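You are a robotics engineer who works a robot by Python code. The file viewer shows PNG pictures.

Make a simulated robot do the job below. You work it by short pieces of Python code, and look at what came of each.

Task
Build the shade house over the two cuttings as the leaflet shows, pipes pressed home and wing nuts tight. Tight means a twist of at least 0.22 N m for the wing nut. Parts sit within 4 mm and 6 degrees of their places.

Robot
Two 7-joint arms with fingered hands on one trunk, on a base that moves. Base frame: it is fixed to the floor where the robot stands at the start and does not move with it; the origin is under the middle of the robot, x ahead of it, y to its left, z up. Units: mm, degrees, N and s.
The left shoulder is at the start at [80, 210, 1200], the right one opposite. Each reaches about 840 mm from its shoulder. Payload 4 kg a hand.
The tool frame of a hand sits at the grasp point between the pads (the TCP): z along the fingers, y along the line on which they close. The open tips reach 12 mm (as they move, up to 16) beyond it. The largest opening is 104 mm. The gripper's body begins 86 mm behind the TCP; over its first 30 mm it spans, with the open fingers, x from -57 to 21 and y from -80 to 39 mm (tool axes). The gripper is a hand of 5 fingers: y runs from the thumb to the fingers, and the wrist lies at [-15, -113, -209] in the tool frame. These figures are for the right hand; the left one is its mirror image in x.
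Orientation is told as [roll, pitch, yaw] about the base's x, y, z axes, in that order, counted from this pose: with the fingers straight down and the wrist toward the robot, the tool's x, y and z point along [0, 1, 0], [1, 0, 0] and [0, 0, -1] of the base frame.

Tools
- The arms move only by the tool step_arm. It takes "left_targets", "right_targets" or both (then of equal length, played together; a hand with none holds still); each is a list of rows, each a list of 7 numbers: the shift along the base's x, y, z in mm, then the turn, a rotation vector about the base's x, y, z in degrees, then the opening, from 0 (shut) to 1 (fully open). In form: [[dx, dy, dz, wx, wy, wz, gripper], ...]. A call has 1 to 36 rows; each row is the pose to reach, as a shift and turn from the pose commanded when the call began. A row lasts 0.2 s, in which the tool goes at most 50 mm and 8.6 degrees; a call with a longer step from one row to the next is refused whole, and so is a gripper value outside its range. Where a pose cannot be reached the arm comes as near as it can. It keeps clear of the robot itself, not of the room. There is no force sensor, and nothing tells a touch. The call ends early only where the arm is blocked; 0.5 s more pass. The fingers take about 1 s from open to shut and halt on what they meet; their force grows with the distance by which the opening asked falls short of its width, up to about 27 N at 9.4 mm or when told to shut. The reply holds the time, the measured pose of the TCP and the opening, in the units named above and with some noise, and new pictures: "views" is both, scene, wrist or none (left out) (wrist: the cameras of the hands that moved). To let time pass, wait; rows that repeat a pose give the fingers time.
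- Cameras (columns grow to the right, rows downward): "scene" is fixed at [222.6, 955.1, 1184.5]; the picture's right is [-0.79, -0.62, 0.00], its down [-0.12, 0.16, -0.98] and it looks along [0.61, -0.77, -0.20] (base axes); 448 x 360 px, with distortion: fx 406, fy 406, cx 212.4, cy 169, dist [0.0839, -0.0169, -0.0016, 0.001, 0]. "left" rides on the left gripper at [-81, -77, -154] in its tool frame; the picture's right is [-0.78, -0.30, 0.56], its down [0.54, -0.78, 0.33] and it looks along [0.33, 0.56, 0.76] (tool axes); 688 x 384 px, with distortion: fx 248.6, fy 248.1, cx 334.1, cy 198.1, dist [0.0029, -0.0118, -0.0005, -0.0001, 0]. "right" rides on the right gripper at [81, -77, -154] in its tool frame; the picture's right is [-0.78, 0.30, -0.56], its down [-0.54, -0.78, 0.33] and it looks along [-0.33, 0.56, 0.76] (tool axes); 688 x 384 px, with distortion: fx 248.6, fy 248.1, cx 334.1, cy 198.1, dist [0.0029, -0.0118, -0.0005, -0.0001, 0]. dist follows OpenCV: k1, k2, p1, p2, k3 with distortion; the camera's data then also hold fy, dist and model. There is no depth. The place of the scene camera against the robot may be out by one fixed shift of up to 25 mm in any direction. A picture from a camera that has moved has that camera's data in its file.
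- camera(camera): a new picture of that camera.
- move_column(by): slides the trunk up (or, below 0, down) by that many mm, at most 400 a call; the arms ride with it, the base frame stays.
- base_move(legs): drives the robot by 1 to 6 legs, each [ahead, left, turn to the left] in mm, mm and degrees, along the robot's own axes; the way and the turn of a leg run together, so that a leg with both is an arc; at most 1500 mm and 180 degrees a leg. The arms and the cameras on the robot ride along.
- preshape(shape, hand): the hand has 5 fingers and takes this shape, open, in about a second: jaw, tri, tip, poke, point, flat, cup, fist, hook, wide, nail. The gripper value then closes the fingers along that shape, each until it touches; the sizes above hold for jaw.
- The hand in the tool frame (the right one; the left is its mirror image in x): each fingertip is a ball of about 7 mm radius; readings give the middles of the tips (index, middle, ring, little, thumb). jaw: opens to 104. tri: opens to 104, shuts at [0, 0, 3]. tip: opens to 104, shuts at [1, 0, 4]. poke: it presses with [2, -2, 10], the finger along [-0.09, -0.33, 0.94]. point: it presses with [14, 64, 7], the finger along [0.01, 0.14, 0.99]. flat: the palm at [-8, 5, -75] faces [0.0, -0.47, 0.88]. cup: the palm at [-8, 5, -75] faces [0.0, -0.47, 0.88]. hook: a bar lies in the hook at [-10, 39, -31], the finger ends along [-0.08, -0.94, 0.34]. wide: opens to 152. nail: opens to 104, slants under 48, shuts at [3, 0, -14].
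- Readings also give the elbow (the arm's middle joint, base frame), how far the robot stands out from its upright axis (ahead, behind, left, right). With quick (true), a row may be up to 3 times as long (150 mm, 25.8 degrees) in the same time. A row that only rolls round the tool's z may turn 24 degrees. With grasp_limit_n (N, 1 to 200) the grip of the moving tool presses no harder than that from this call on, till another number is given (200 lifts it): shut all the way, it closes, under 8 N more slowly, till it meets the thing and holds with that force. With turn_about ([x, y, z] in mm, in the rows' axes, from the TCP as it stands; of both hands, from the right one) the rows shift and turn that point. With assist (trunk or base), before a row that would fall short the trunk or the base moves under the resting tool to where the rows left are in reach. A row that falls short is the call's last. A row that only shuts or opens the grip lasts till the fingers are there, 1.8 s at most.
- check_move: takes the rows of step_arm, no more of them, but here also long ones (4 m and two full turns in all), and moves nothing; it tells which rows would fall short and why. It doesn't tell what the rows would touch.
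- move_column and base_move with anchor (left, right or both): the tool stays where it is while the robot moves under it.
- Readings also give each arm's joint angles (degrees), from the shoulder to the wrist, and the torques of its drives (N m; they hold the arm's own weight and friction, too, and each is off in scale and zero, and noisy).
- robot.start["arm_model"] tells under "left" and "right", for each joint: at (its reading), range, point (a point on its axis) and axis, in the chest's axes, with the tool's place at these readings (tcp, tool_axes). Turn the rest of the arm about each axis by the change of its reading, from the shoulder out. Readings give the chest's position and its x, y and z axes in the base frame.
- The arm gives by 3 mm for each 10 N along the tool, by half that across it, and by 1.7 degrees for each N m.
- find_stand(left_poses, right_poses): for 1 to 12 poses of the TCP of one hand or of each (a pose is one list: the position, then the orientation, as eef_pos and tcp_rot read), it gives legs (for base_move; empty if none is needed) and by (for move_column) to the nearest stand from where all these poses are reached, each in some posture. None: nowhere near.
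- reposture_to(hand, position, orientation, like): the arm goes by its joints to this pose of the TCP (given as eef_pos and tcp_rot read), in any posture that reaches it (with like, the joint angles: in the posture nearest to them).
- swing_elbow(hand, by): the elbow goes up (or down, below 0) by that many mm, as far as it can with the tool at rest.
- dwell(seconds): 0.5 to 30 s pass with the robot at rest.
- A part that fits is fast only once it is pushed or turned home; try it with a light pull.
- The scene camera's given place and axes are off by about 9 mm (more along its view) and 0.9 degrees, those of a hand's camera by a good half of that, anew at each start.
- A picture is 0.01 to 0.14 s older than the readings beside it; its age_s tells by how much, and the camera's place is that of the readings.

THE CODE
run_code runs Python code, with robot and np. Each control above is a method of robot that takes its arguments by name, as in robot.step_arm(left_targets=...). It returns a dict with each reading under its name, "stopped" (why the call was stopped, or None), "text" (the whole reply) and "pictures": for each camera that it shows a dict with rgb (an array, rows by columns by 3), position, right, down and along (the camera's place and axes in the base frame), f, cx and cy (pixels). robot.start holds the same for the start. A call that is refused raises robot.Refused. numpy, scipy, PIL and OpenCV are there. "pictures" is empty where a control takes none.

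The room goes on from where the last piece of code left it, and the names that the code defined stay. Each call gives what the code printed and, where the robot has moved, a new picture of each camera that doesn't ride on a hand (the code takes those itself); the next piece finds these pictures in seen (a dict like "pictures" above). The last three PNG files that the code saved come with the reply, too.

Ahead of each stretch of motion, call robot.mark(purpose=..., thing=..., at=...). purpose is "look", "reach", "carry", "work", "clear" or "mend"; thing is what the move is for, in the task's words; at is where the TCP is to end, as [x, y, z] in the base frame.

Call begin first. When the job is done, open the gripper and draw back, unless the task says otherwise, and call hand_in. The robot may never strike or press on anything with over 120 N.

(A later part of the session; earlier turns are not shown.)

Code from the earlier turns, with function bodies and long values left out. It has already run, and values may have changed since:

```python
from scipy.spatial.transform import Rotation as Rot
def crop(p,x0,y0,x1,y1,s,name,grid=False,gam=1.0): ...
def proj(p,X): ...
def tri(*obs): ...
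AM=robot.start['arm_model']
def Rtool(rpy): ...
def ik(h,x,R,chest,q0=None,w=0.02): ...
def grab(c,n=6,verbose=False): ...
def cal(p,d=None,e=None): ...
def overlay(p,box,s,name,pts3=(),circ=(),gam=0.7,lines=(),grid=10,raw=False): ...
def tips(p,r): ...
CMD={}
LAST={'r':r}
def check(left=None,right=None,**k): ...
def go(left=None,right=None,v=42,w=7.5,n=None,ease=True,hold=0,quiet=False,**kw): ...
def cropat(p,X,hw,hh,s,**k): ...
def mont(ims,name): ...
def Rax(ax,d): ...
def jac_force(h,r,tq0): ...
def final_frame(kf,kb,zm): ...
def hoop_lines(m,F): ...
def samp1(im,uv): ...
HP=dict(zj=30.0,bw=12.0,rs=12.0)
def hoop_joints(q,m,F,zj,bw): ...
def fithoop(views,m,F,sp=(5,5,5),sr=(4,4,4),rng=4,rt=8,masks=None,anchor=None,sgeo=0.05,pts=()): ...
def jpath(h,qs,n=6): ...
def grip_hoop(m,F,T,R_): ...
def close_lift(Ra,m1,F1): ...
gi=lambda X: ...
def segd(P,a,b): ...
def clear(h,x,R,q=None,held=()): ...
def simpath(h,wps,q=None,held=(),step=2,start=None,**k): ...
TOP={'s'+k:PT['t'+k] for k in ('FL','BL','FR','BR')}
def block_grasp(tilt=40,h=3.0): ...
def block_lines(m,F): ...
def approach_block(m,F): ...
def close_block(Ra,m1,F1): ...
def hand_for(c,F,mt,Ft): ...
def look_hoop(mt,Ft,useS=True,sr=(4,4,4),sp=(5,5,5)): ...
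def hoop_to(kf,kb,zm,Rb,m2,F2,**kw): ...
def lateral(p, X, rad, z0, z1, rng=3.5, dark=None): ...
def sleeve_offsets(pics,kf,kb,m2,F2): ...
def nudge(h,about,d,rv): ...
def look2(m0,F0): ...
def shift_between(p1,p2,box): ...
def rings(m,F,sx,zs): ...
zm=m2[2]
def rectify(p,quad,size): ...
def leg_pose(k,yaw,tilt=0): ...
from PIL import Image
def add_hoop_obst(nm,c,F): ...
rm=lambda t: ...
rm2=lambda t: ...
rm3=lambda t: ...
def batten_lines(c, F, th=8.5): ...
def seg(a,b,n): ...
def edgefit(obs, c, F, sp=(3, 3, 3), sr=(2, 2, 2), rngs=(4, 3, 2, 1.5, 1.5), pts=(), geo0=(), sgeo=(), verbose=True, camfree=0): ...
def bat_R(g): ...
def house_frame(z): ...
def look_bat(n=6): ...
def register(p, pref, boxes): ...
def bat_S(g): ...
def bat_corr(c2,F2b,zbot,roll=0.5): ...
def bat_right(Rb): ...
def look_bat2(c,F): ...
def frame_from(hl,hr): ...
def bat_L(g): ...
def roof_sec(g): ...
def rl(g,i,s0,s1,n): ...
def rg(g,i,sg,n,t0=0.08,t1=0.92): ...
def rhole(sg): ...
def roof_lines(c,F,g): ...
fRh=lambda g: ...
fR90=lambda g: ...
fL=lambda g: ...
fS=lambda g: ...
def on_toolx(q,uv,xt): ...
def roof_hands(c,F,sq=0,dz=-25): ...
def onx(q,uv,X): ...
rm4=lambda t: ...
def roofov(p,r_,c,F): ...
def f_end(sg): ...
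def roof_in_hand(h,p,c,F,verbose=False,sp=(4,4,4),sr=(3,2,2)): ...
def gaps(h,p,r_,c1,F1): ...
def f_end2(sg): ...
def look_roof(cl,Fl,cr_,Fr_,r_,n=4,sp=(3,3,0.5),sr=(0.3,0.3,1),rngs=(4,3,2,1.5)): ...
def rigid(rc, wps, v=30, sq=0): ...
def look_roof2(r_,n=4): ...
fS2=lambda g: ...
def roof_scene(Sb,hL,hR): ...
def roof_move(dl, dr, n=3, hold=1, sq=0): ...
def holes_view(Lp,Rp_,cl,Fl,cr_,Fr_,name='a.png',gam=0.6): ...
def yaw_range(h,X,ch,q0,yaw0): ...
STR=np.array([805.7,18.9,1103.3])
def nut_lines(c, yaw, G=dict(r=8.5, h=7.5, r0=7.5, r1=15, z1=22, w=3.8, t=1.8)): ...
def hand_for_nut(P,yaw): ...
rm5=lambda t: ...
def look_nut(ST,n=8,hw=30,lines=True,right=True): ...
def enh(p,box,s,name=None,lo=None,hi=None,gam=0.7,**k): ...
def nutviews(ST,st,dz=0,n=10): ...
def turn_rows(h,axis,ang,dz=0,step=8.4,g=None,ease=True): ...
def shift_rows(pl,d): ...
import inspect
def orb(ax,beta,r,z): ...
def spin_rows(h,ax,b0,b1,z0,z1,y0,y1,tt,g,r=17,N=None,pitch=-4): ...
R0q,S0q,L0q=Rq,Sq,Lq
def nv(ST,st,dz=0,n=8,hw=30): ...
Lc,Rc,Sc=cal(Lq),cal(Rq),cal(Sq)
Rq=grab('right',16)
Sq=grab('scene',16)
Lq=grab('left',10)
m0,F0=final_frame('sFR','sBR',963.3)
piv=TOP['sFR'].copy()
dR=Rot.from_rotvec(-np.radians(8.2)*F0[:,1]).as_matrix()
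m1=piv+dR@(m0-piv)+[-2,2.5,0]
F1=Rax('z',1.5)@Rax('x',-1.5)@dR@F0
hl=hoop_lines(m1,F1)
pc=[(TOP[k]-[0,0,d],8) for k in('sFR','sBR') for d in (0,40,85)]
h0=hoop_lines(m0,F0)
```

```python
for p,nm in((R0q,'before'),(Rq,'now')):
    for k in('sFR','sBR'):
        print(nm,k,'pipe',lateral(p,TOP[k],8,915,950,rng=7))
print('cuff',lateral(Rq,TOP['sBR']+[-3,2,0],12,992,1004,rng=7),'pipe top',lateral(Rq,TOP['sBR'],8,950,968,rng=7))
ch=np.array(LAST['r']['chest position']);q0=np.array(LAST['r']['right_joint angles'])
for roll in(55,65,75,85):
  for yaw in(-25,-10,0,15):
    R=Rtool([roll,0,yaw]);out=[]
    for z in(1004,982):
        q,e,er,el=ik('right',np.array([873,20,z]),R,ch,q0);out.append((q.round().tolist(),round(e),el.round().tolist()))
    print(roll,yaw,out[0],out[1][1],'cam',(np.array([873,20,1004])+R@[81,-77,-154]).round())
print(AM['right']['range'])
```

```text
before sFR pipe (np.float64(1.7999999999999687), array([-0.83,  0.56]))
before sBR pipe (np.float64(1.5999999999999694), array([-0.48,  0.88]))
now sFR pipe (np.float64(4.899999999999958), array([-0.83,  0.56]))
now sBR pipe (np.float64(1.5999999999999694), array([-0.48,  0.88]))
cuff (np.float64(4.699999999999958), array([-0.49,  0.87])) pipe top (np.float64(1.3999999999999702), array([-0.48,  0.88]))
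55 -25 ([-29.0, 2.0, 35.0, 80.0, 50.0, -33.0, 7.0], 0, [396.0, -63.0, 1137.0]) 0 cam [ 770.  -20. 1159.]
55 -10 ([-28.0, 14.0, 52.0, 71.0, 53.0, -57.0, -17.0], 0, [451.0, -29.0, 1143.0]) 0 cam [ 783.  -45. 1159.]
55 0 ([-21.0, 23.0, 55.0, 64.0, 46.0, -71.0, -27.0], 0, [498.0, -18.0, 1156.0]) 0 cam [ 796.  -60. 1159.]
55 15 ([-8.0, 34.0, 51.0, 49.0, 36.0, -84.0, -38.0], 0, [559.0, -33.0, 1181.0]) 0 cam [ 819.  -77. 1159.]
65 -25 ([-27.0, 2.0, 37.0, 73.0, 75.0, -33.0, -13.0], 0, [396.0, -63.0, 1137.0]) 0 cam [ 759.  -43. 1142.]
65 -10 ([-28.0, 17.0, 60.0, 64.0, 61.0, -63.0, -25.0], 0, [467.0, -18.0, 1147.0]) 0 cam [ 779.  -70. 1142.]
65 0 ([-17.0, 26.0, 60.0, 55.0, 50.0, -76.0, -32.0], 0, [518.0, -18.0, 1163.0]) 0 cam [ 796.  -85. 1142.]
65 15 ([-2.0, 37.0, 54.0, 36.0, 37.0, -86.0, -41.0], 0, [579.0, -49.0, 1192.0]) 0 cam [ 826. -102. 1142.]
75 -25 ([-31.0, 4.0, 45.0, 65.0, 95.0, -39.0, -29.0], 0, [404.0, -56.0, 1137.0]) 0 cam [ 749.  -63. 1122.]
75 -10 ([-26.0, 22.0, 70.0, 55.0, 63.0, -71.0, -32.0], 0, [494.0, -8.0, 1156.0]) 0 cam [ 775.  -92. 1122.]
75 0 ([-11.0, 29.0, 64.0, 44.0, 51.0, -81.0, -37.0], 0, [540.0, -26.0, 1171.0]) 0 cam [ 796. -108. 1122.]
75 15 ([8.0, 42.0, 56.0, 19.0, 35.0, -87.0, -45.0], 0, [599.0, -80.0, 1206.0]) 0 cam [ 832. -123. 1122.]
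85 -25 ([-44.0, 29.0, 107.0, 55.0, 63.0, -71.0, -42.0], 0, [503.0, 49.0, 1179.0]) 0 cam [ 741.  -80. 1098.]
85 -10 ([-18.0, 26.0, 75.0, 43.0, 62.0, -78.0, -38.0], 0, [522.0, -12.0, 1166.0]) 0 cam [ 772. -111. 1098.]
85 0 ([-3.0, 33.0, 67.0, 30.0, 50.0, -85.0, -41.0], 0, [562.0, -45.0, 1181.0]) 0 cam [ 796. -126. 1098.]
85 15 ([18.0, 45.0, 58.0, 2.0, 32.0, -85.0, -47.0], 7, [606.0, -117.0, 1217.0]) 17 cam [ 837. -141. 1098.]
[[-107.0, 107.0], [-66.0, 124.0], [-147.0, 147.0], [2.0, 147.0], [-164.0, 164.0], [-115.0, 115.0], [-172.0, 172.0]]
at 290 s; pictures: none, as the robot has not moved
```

```python
Rview1=Rq
Rc_=Rtool([70,0,0]);CU=np.array([873,22,1004.]);PRE=CU-36*Rc_[:,2]
WR=[([815,-105,1062],Rtool([45,0,0]),0.6),([868,-45,1028],Rtool([66,0,0]),0.5),(PRE,Rc_,0.5)]
WL=[([838,4,1138],Rtool([0,-4,-44]),0.35),([805,18,1152],Rtool([0,-4,-18]),0.175)]
simpath('right',WR,v=35)
check(left=WL,right=WR,v=35)
robot.mark(purpose='mend',thing='back cuff of the right hoop',at=[float(v) for v in PRE])
r=robot.preshape(shape='tip',hand='right');CMD['right'][2]=1.0
r=go(left=WL,right=WR,v=35);print(r['right_fingertips'],r['chest position'])
Rq=grab('right',12);Lq=grab('left',6);Sq=grab('scene',6)
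crop(Rq,0,0,688,384,2,'a.png',gam=0.6,grid=40)
u=proj(cal(Rq),TOP['sBR']);overlay(Rq,(u[0]-60,u[1]-70,u[0]+60,u[1]+60),8,'b.png',circ=[(TOP['sBR']-[0,0,d],8) for d in (0,40)],gam=0.55)
```

```text
0 [ 746. -166. 1089.] [-11.   8.  47. 112.  21. -91. -29.] 0 elbow [ 434.  -50. 1139.] clear 146 hand10 batten
2 [ 770. -148. 1082.] [ -8.  14.  50. 102.  28. -94. -28.] 0 elbow [ 466.  -46. 1144.] clear 128 hand10 batten
4 [ 797. -123. 1071.] [ -7.  19.  52.  91.  35. -94. -27.] 0 elbow [ 489.  -44. 1149.] clear 107 hand10 batten
6 [ 828.  -93. 1056.] [ -6.  23.  54.  77.  40. -92. -27.] 0 elbow [ 512.  -43. 1157.] clear 89 hand10 roof-60
8 [ 865.  -53. 1032.] [ -5.  28.  57.  58.  45. -87. -31.] 0 elbow [ 538.  -43. 1168.] clear 51 hand10 roof-90
10 [ 873.  -12. 1016.] [ -8.  28.  59.  50.  50. -83. -33.] 0 elbow [ 537.  -35. 1169.] clear 9 hand10 roof-90
11 rows: every row is in reach
left fingertips at the last pose, as now bent (base frame): [[834.0, 11.0, 1151.0], [803.0, 30.0, 1199.0], [804.0, 47.0, 1208.0], [806.0, 58.0, 1214.0], [779.0, 29.0, 1148.0]]
right fingertips at the last pose, as now bent (base frame): [[911.0, -5.0, 1022.0], [911.0, -11.0, 1006.0], [912.0, -20.0, 992.0], [914.0, -37.0, 981.0], [832.0, -8.0, 1016.0]]
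t=294.2 left pos [ 807.5   20.  1151.5] rot [  0.3  -4.1 -18. ] open 16.2 err [ 2.5  2.  -0.5] q [  -6.   98. -117.   88.   53.  -58.   95.] tq [-0.19, 13.41, 4.38, -1.16, -0.78, -0.05, 0.02]
t=294.2 right pos [ 872.9  -10.4 1017.8] rot [69.9 -0.1 -0.1] open 51.0 err [-0.1   1.43  1.49] q [ -8.  28.  57.  51.  52. -82. -33.] tq [0.3, 9.17, -0.81, 5.2, 1.18, -0.46, 0.04]
[[-0.3, 33.3, 3.7], [-9.0, -3.5, -47.2], [-24.8, -7.2, -55.4], [-36.1, -8.1, -60.7], [-0.1, -34.1, 2.9]] [329.2, 141.2, 1438.8]
at 294 s; pictures: scene, a.png, b.png
```

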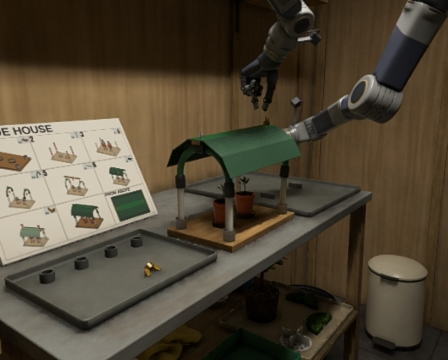

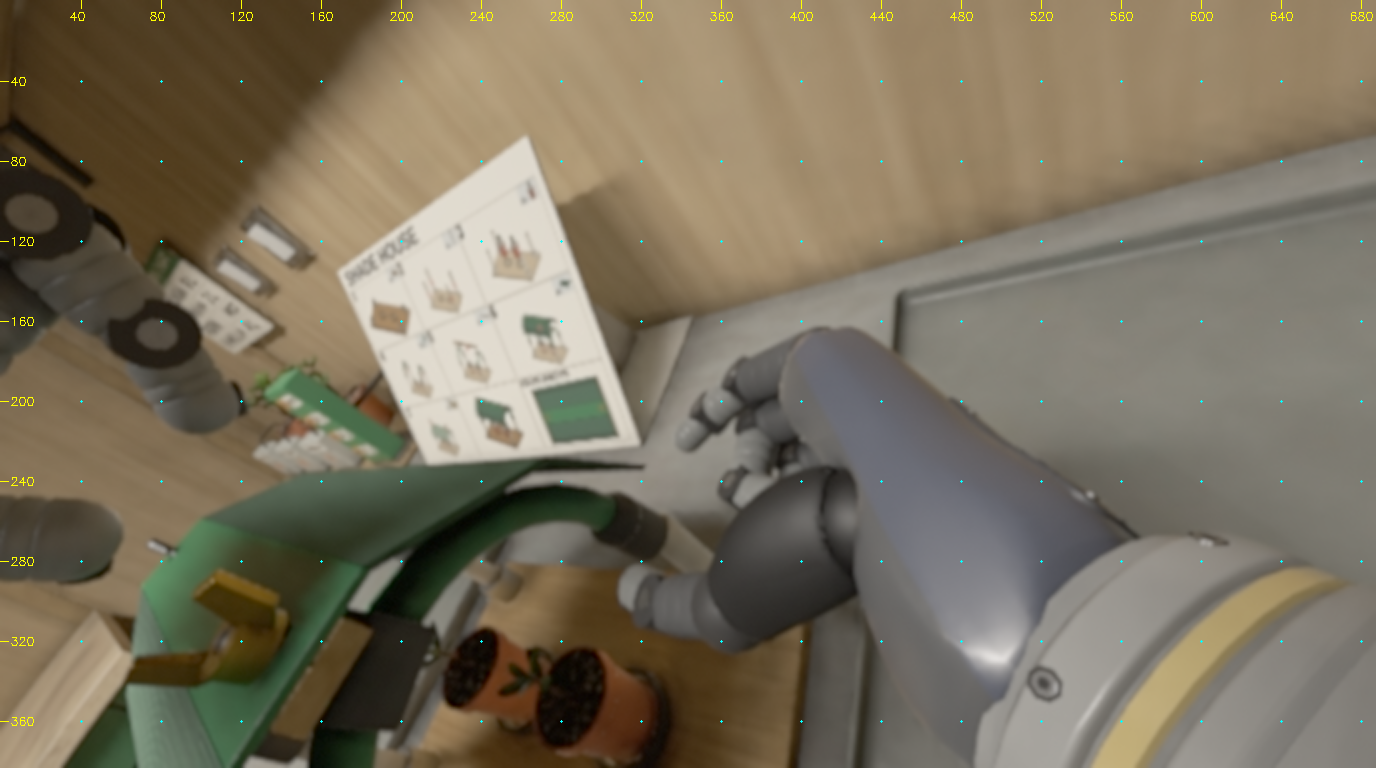

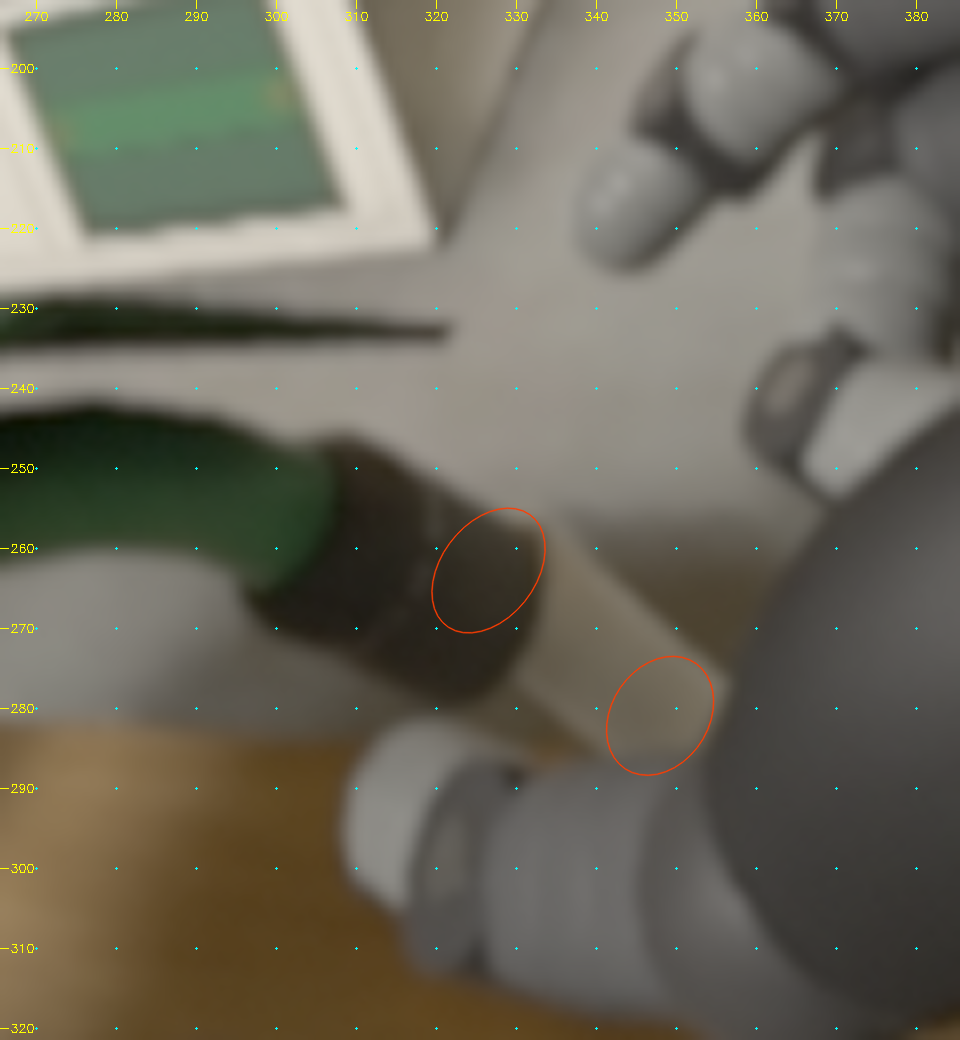

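```python
Rview2=Rq
print('eave',tri((cal(Rview1),(222,85)),(cal(Rq),(322,233))))
print('cuff',lateral(Rq,TOP['sBR']+[-4,1.3,0],12,990,998,rng=5),'pipe top',lateral(Rq,TOP['sBR'],8,955,975,rng=5))
m1=np.array([803,20,977.5]);F1=Rax('x',-2.4)@dR@F0
stp=[(Rview1,[0,0,136],np.array([117.3,41.5])+[1.5,-1])]
m2,F2=fithoop([Rq,Rview1],m1,F1,sp=(4,4,4),sr=(2,2,2),pts=stp)
hl=hoop_lines(m2,F2)
overlay(Rq,(60,200,380,384),4,'a.png',lines=hl['lines'],circ=hl['circ']+pc,gam=0.6)
overlay(Rview1,(60,20,240,250),4.5,'b.png',lines=hl['lines'],circ=hl['circ']+pc,gam=0.6)
print(tips(Rq,r))
```

```text
eave (array([ 884.8,    1.3, 1024.9]), [0.3, 0.3])
cuff (np.float64(2.299999999999974), array([-0.89,  0.45])) pipe top (np.float64(-0.500000000000016), array([-0.88,  0.47]))
 joints []
shift [-0.34  0.15 -2.63] rot [-1.24, 1.82, 1.02] geo [-1.64, -0.4, 0.0, 0.0] sd [0.34, 0.51, 0.34, 0.37, 0.39, 0.18] n [19, 30, 16, 48] rms 0.57
 mouths [733.18  16.51 967.24] [872.15  23.8  982.51] up [-0.112, 0.057, 0.992]
[array([ 906.24,   -6.9 , 1015.93]), array([ 869.48,  -57.72, 1025.19]), array([ 865.8 ,  -70.85, 1013.16]), array([ 864.92,  -79.71, 1004.37]), array([ 838.84,   -7.64, 1016.31])]
at 294 s; pictures: a.png, b.png
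```

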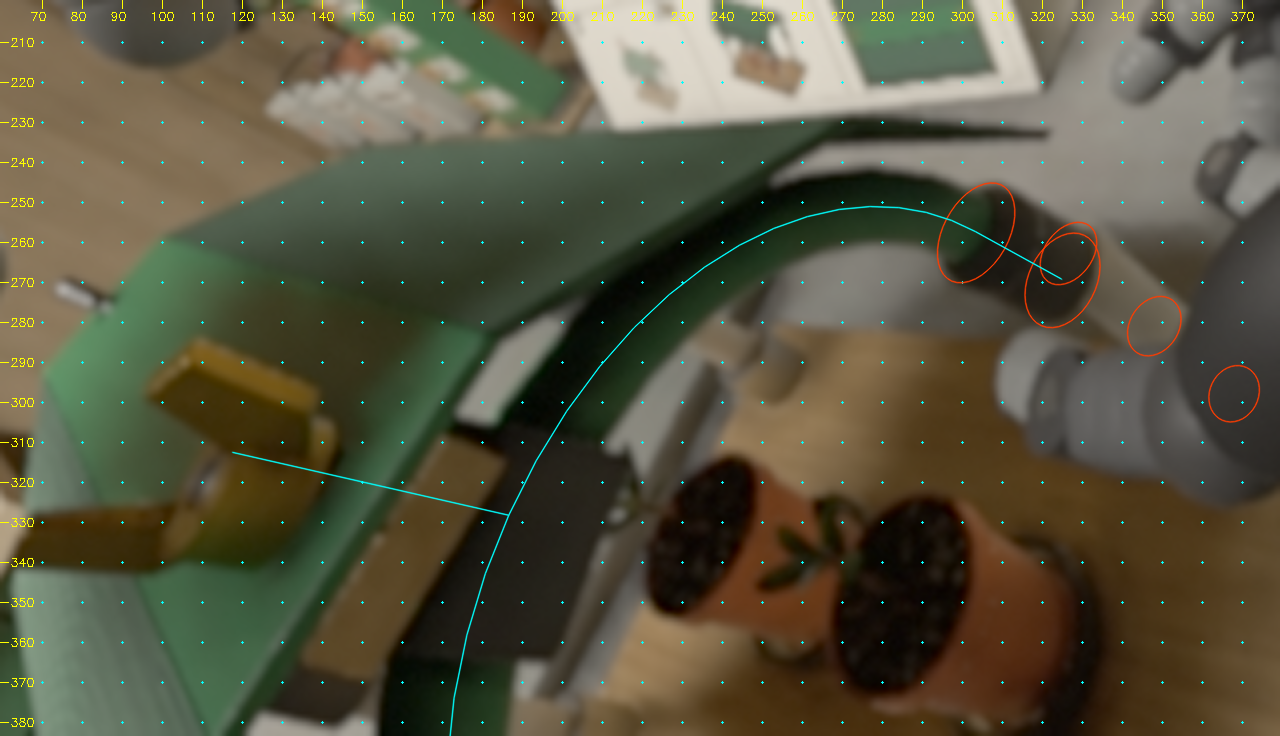

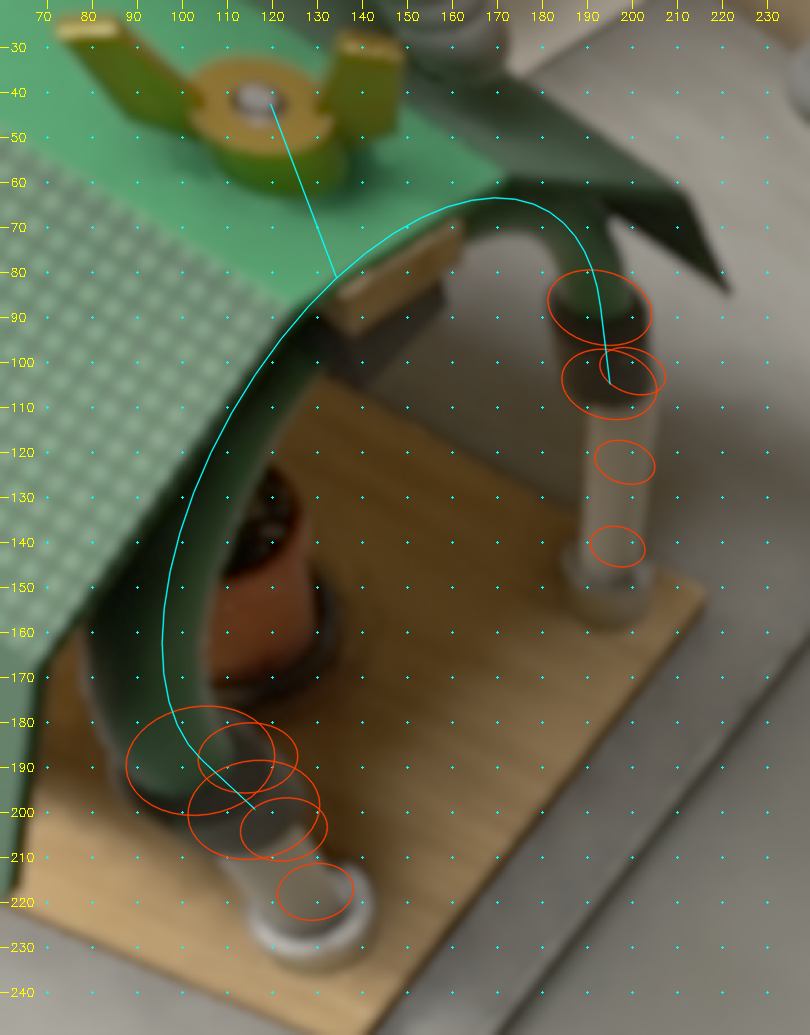

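```python
Rc_=Rtool([73,0,0]);CU=np.array([870.8,22.2,998.5]);G=CU-3.5*Rc_[:,2]
robot.mark(purpose='mend',thing='back cuff of the right hoop',at=[float(v) for v in G])
r=go(right=[([871.5,-4,1004],Rtool([72,0,0]),0.46),(G,Rc_,0.42)],n=5)
Rq=grab('right',6);T=tips(Rq,r);print(T[0],T[4],(T[0]+T[4])/2);tqr0=np.array(r['right_joint torques'])
u=proj(cal(Rq),TOP['sBR']);overlay(Rq,(u[0]-70,u[1]-70,u[0]+50,u[1]+60),7,'a.png',circ=[(TOP['sBR']-[0,0,d],8) for d in (0,40)],gam=0.55)
```

```text
t=295.6 right pos [ 869.9   19.9 1001. ] rot [73.2  0.   0. ] open 43.8 err [-0.9   1.05  1.48] q [-12.  27.  61.  46.  54. -80. -36.] tq [-0.15, 8.86, -1.0, 5.2, 1.2, -0.58, 0.07]
[900.46  26.   999.47] [ 839.36   24.86 1000.17] [869.91  25.43 999.82]
at 296 s; pictures: scene, a.png
```

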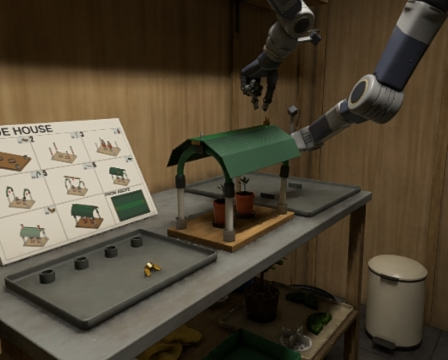

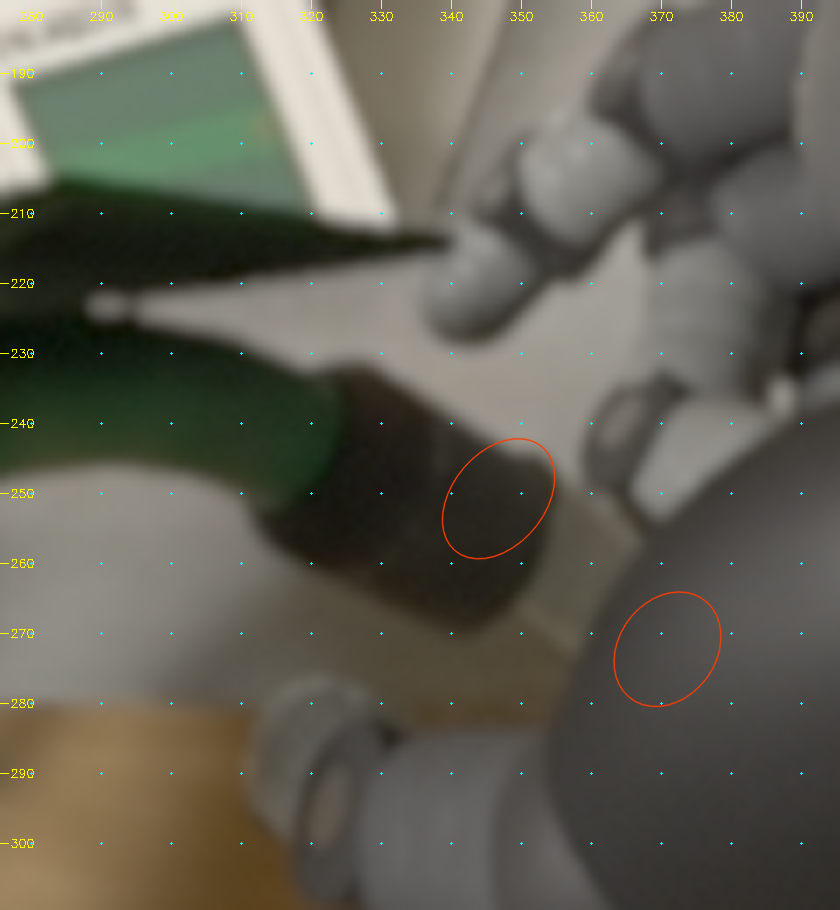

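```python
r=go(right=[(None,None,0.0)],n=1,grasp_limit_n=14);print(r['right_fingertips'])
r=go(right=[(CMD['right'][0]+[7,-3.5,0.8],None,None)],n=3,hold=1);print(r['right_fingertips'],jac_force('right',r,tqr0))
Rq=grab('right',10);T=tips(Rq,r);print(T[0],T[4],(T[0]+T[4])/2)
u=proj(cal(Rq),TOP['sBR']);overlay(Rq,(u[0]-70,u[1]-70,u[0]+50,u[1]+60),7,'a.png',circ=[(TOP['sBR']-[0,0,d],8) for d in (0,40)],gam=0.55)
crop(Rq,0,0,688,384,2,'b.png',gam=0.6,grid=40)
```

```text
t=297.7 right pos [ 869.8   20.4 1000.7] rot [73.2  0.1  0.1] open 19.0 err [-1.    1.55  1.18] q [-12.  27.  60.  46.  54. -80. -36.] tq [-0.04, 8.48, -0.91, 4.23, 0.89, -0.97, -0.02]
[[0.3, 14.8, 4.2], [-8.7, -3.0, -53.1], [-24.9, -7.0, -61.2], [-35.6, -8.3, -67.2], [0.4, -17.8, 2.7]]
t=298.6 right pos [ 875.2   16.7 1000.3] rot [73.2  0.1  0.2] open 18.2 err [-2.6   1.35 -0.02] q [ -9.  29.  60.  44.  52. -80. -36.] tq [0.53, 10.97, -1.05, 5.1, 1.62, -0.61, 0.12]
[[0.0, 14.2, 4.1], [-8.2, -2.2, -57.6], [-24.9, -5.3, -64.7], [-36.5, -5.2, -70.1], [-0.1, -18.8, 2.9]] [2.55 0.14 1.54]
[ 890.6    22.73 1000.18] [ 857.6    21.42 1000.5 ] [ 874.1    22.08 1000.34]
at 299 s; pictures: scene, a.png, b.png
```

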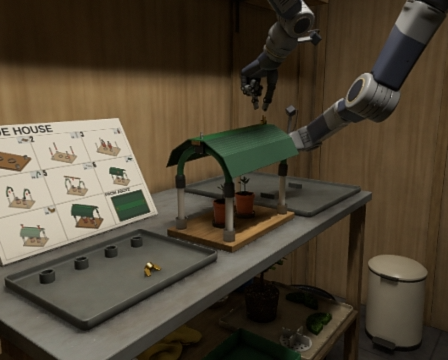

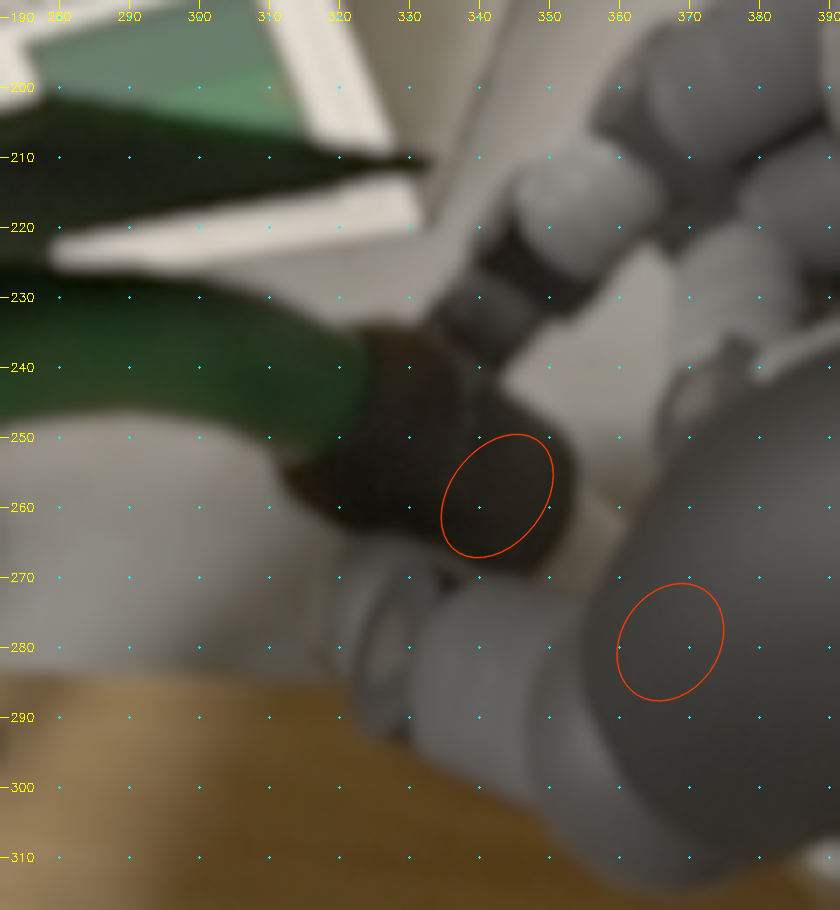

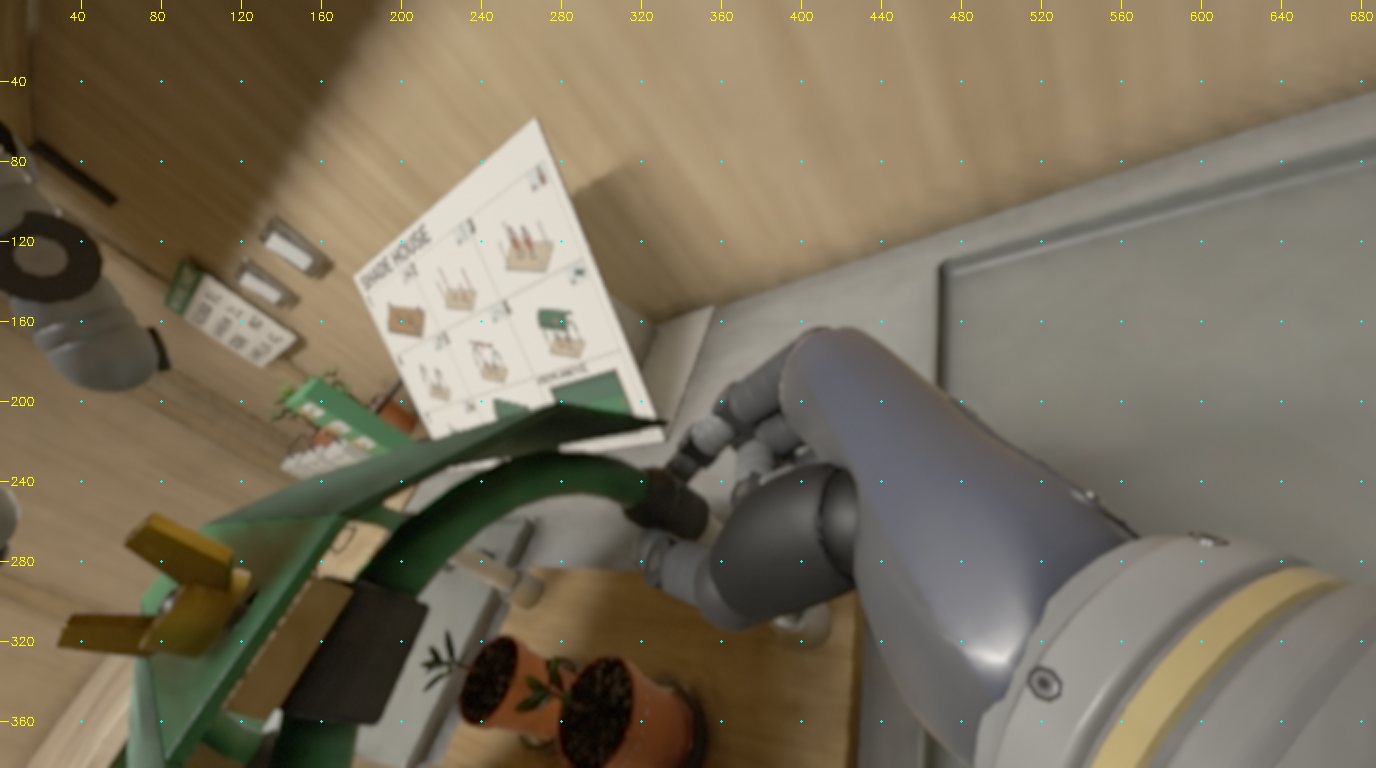

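```python
tqr1=np.array(r['right_joint torques']);Rp=Rq
r=go(right=[(CMD['right'][0]+[0.3,0,-9],None,None)],n=4);print(r['right_fingertips'],jac_force('right',r,tqr1))
Rq=grab('right',10);T=tips(Rq,r);print(T[0],T[4],(T[0]+T[4])/2)
u=proj(cal(Rq),TOP['sBR']);overlay(Rq,(u[0]-70,u[1]-70,u[0]+50,u[1]+60),7,'a.png',circ=[(TOP['sBR']-[0,0,d],8) for d in (0,40)],gam=0.55)
crop(Rq,0,0,688,384,2,'b.png',gam=0.6,grid=40)
```

```text
t=299.8 right pos [877.2  16.9 993.2] rot [73.2  0.1  0.1] open 18.2 err [-0.9   1.55  1.88] q [ -8.  29.  59.  41.  52. -79. -38.] tq [0.73, 10.69, -0.98, 4.52, 1.15, -0.58, 0.02]
[[0.0, 14.2, 4.1], [-7.6, -2.9, -58.7], [-24.6, -3.5, -66.1], [-36.5, -5.2, -70.1], [1.6, -18.4, 1.8]] [ 0.41  0.16 -1.38]
[892.    22.49 991.45] [859.4   20.67 993.69] [875.7   21.58 992.57]
at 300 s; pictures: scene, a.png, b.png
```

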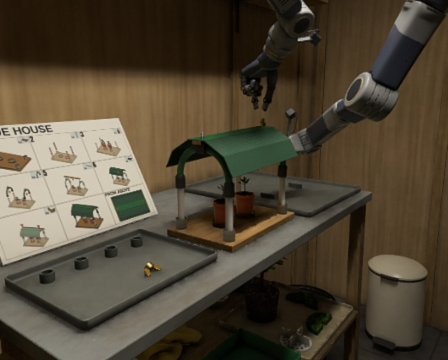

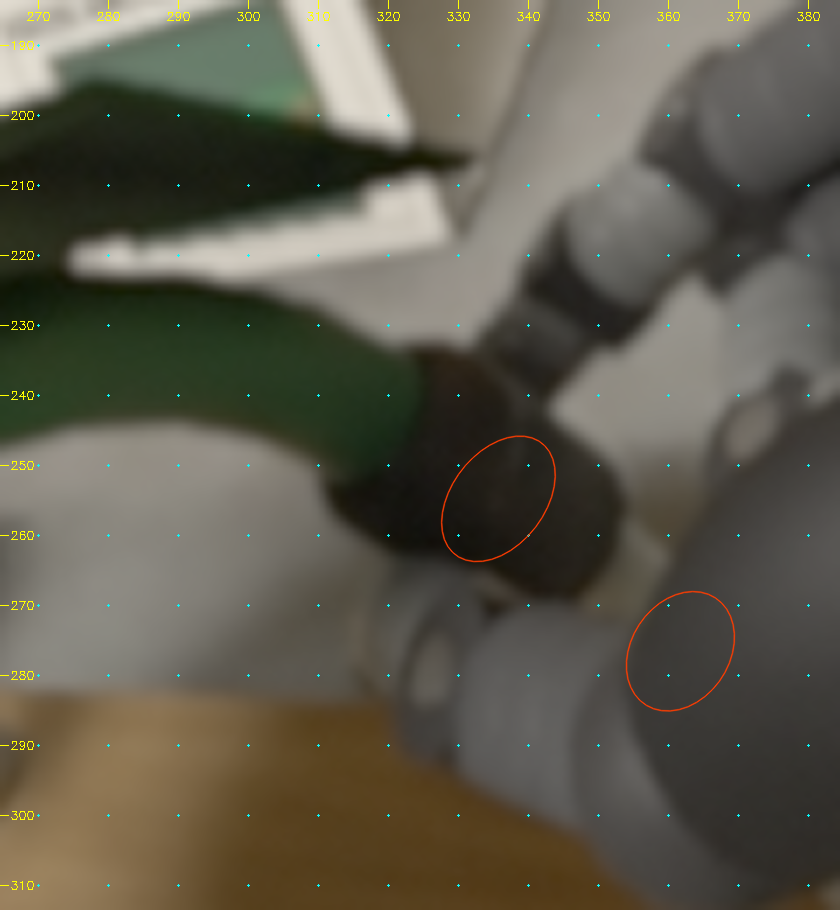

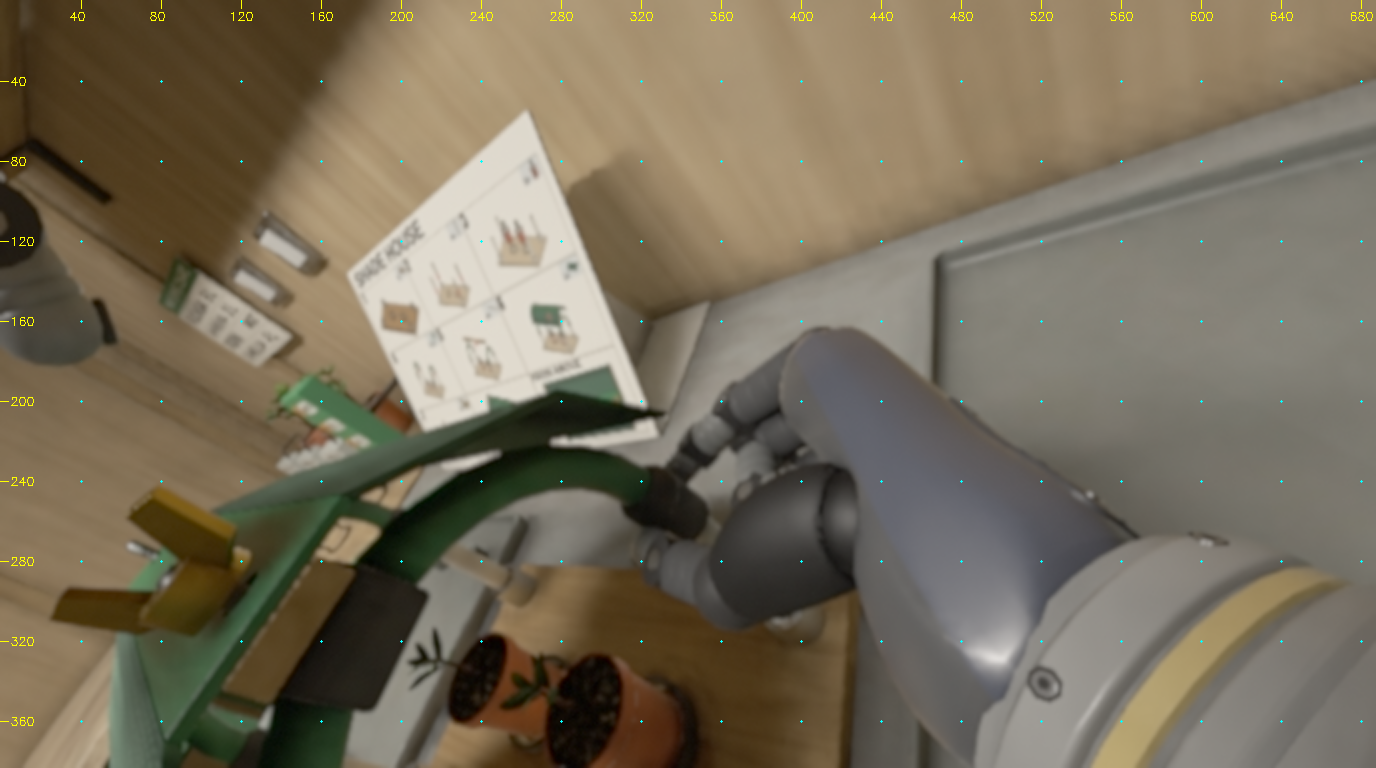

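```python
r=go(right=[(CMD['right'][0]+[-0.3,0,-15],None,None)],n=5);print(r['right_fingertips'],jac_force('right',r,tqr1))
Rq=grab('right',10);Sq=grab('scene',10);Lq=grab('left',10);T=tips(Rq,r);print(T[0],T[4],(T[0]+T[4])/2)
mont([crop(S0q,150,100,320,270,4,None,gam=0.7,grid=20),crop(Sq,150,100,320,270,4,None,gam=0.7,grid=20)],'a.png')
crop(Rq,0,100,460,384,3,'b.png',gam=0.6,grid=20)
Image.fromarray(cropat(Lq,STR,50,50,8,gam=0.7,grid=10,pts3=[STR])).save('c.png')
```

```text
t=301.0 right pos [876.6  16.6 979.2] rot [73.2  0.   0.1] open 18.3 err [-1.2   1.25  2.88] q [ -4.  30.  59.  36.  51. -78. -42.] tq [0.7, 7.72, -1.14, 3.1, -0.11, -0.12, -0.23]
[[0.0, 14.2, 4.1], [-7.6, -2.9, -58.7], [-24.6, -3.5, -66.1], [-36.5, -5.2, -70.1], [2.4, -19.0, 3.4]] [-0.55  0.53 -6.94]
[890.56  21.81 977.71] [857.36  21.72 980.18] [873.96  21.76 978.94]
at 301 s; pictures: scene, a.png, b.png, c.png
```

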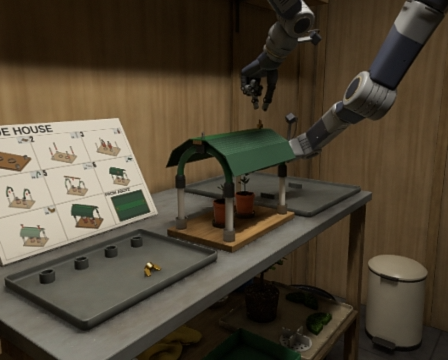

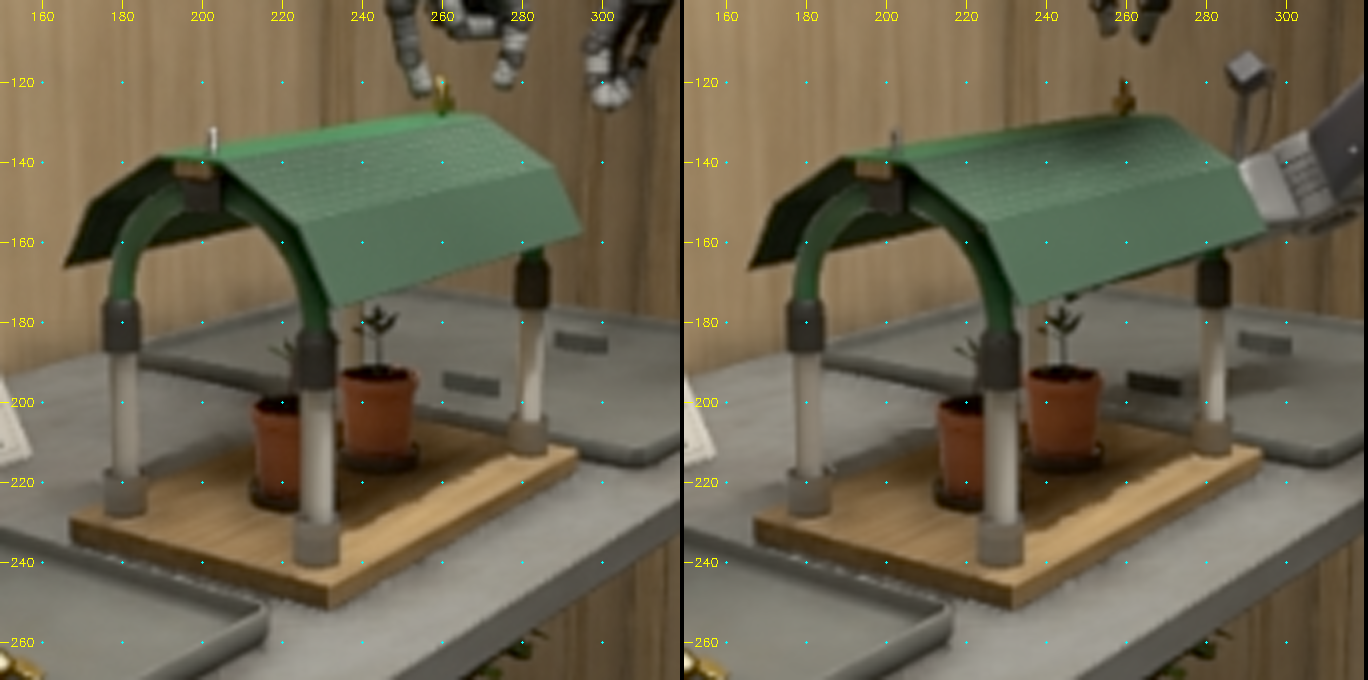

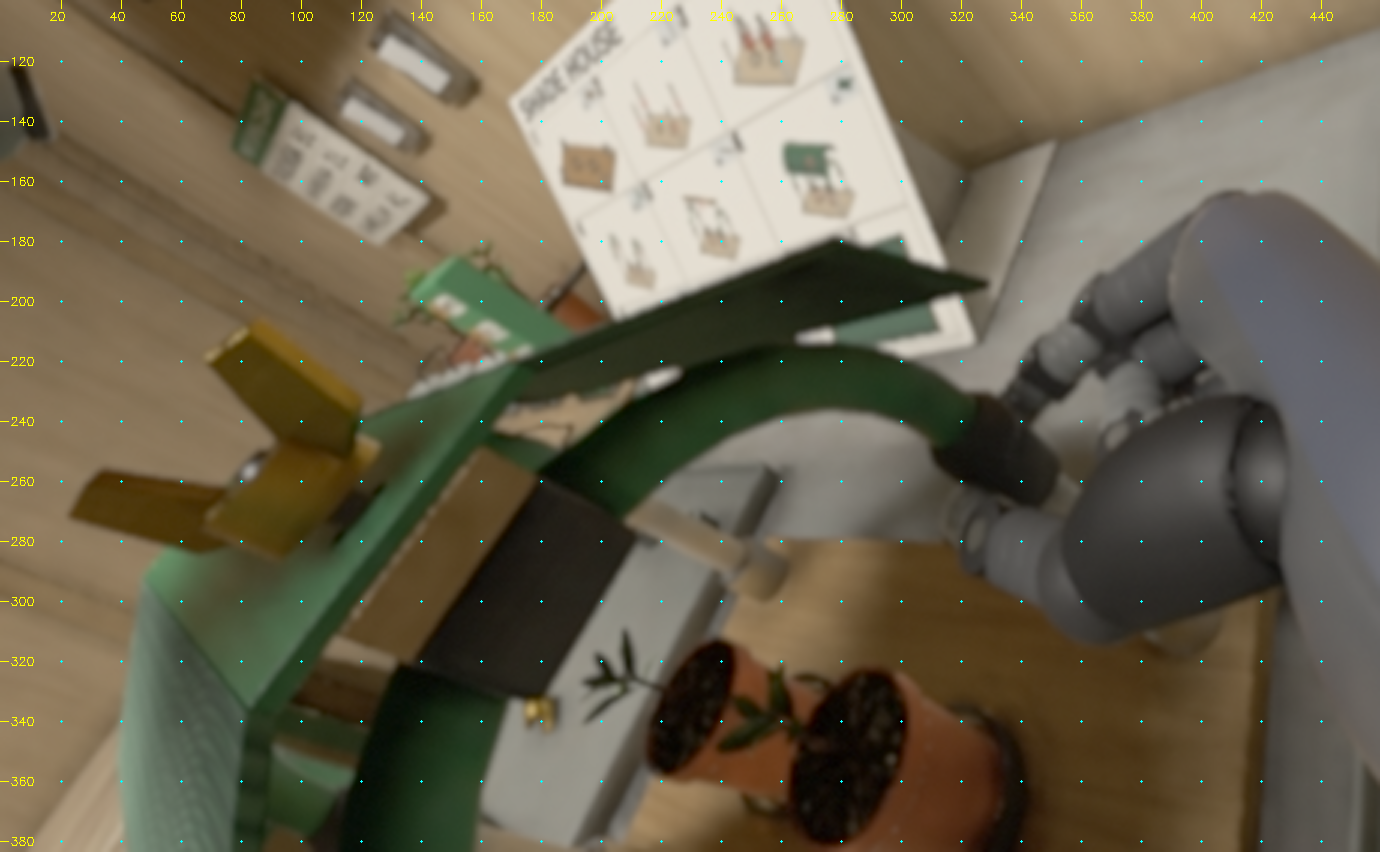

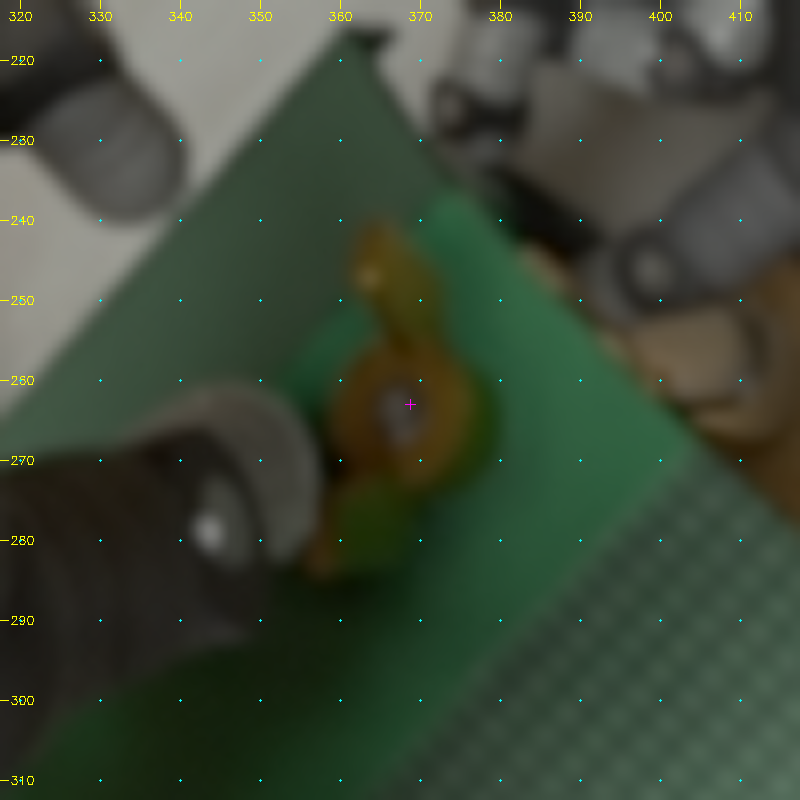

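```python
Lc,Rc,Sc=cal(Lq),cal(Rq),cal(Sq)
print('tip',tri((Lc,(367.3,263.7)),(Rc,(83.5,255))))
print('wing A',tri((Lc,(364,244)),(Rc,(77,213))),'wing B',tri((Lc,(357.5,282.5)),(Rc,(28,264))))
enh(Rq,(10,195,190,340),7,'a.png',gam=0.7)
enh(Lq,(340,230,400,295),12,'b.png',gam=0.7)
Sseat,Rseat=Sq,Rq
for nm,bx in(('L post',(172,170,190,228)),('FL',(222,178,238,240)),('FR',(275,160,290,212)),('board',(165,215,240,255))): print(nm,shift_between(S0q,Sq,bx))
```

```text
tip (array([ 806.2,   20.8, 1101.6]), [0.9, 0.9])
wing A (array([ 816.2,    9. , 1112.5]), [0.7, 0.7]) wing B (array([ 795.9,   34.8, 1112.3]), [0.2, 0.2])
L post [0.11999999731779099, -0.07000000029802322]
FL [-0.009999999776482582, 0.2800000011920929]
FR [-0.4000000059604645, -0.1599999964237213]
board [0.019999999552965164, 0.009999999776482582]
at 301 s; pictures: a.png, b.png
```

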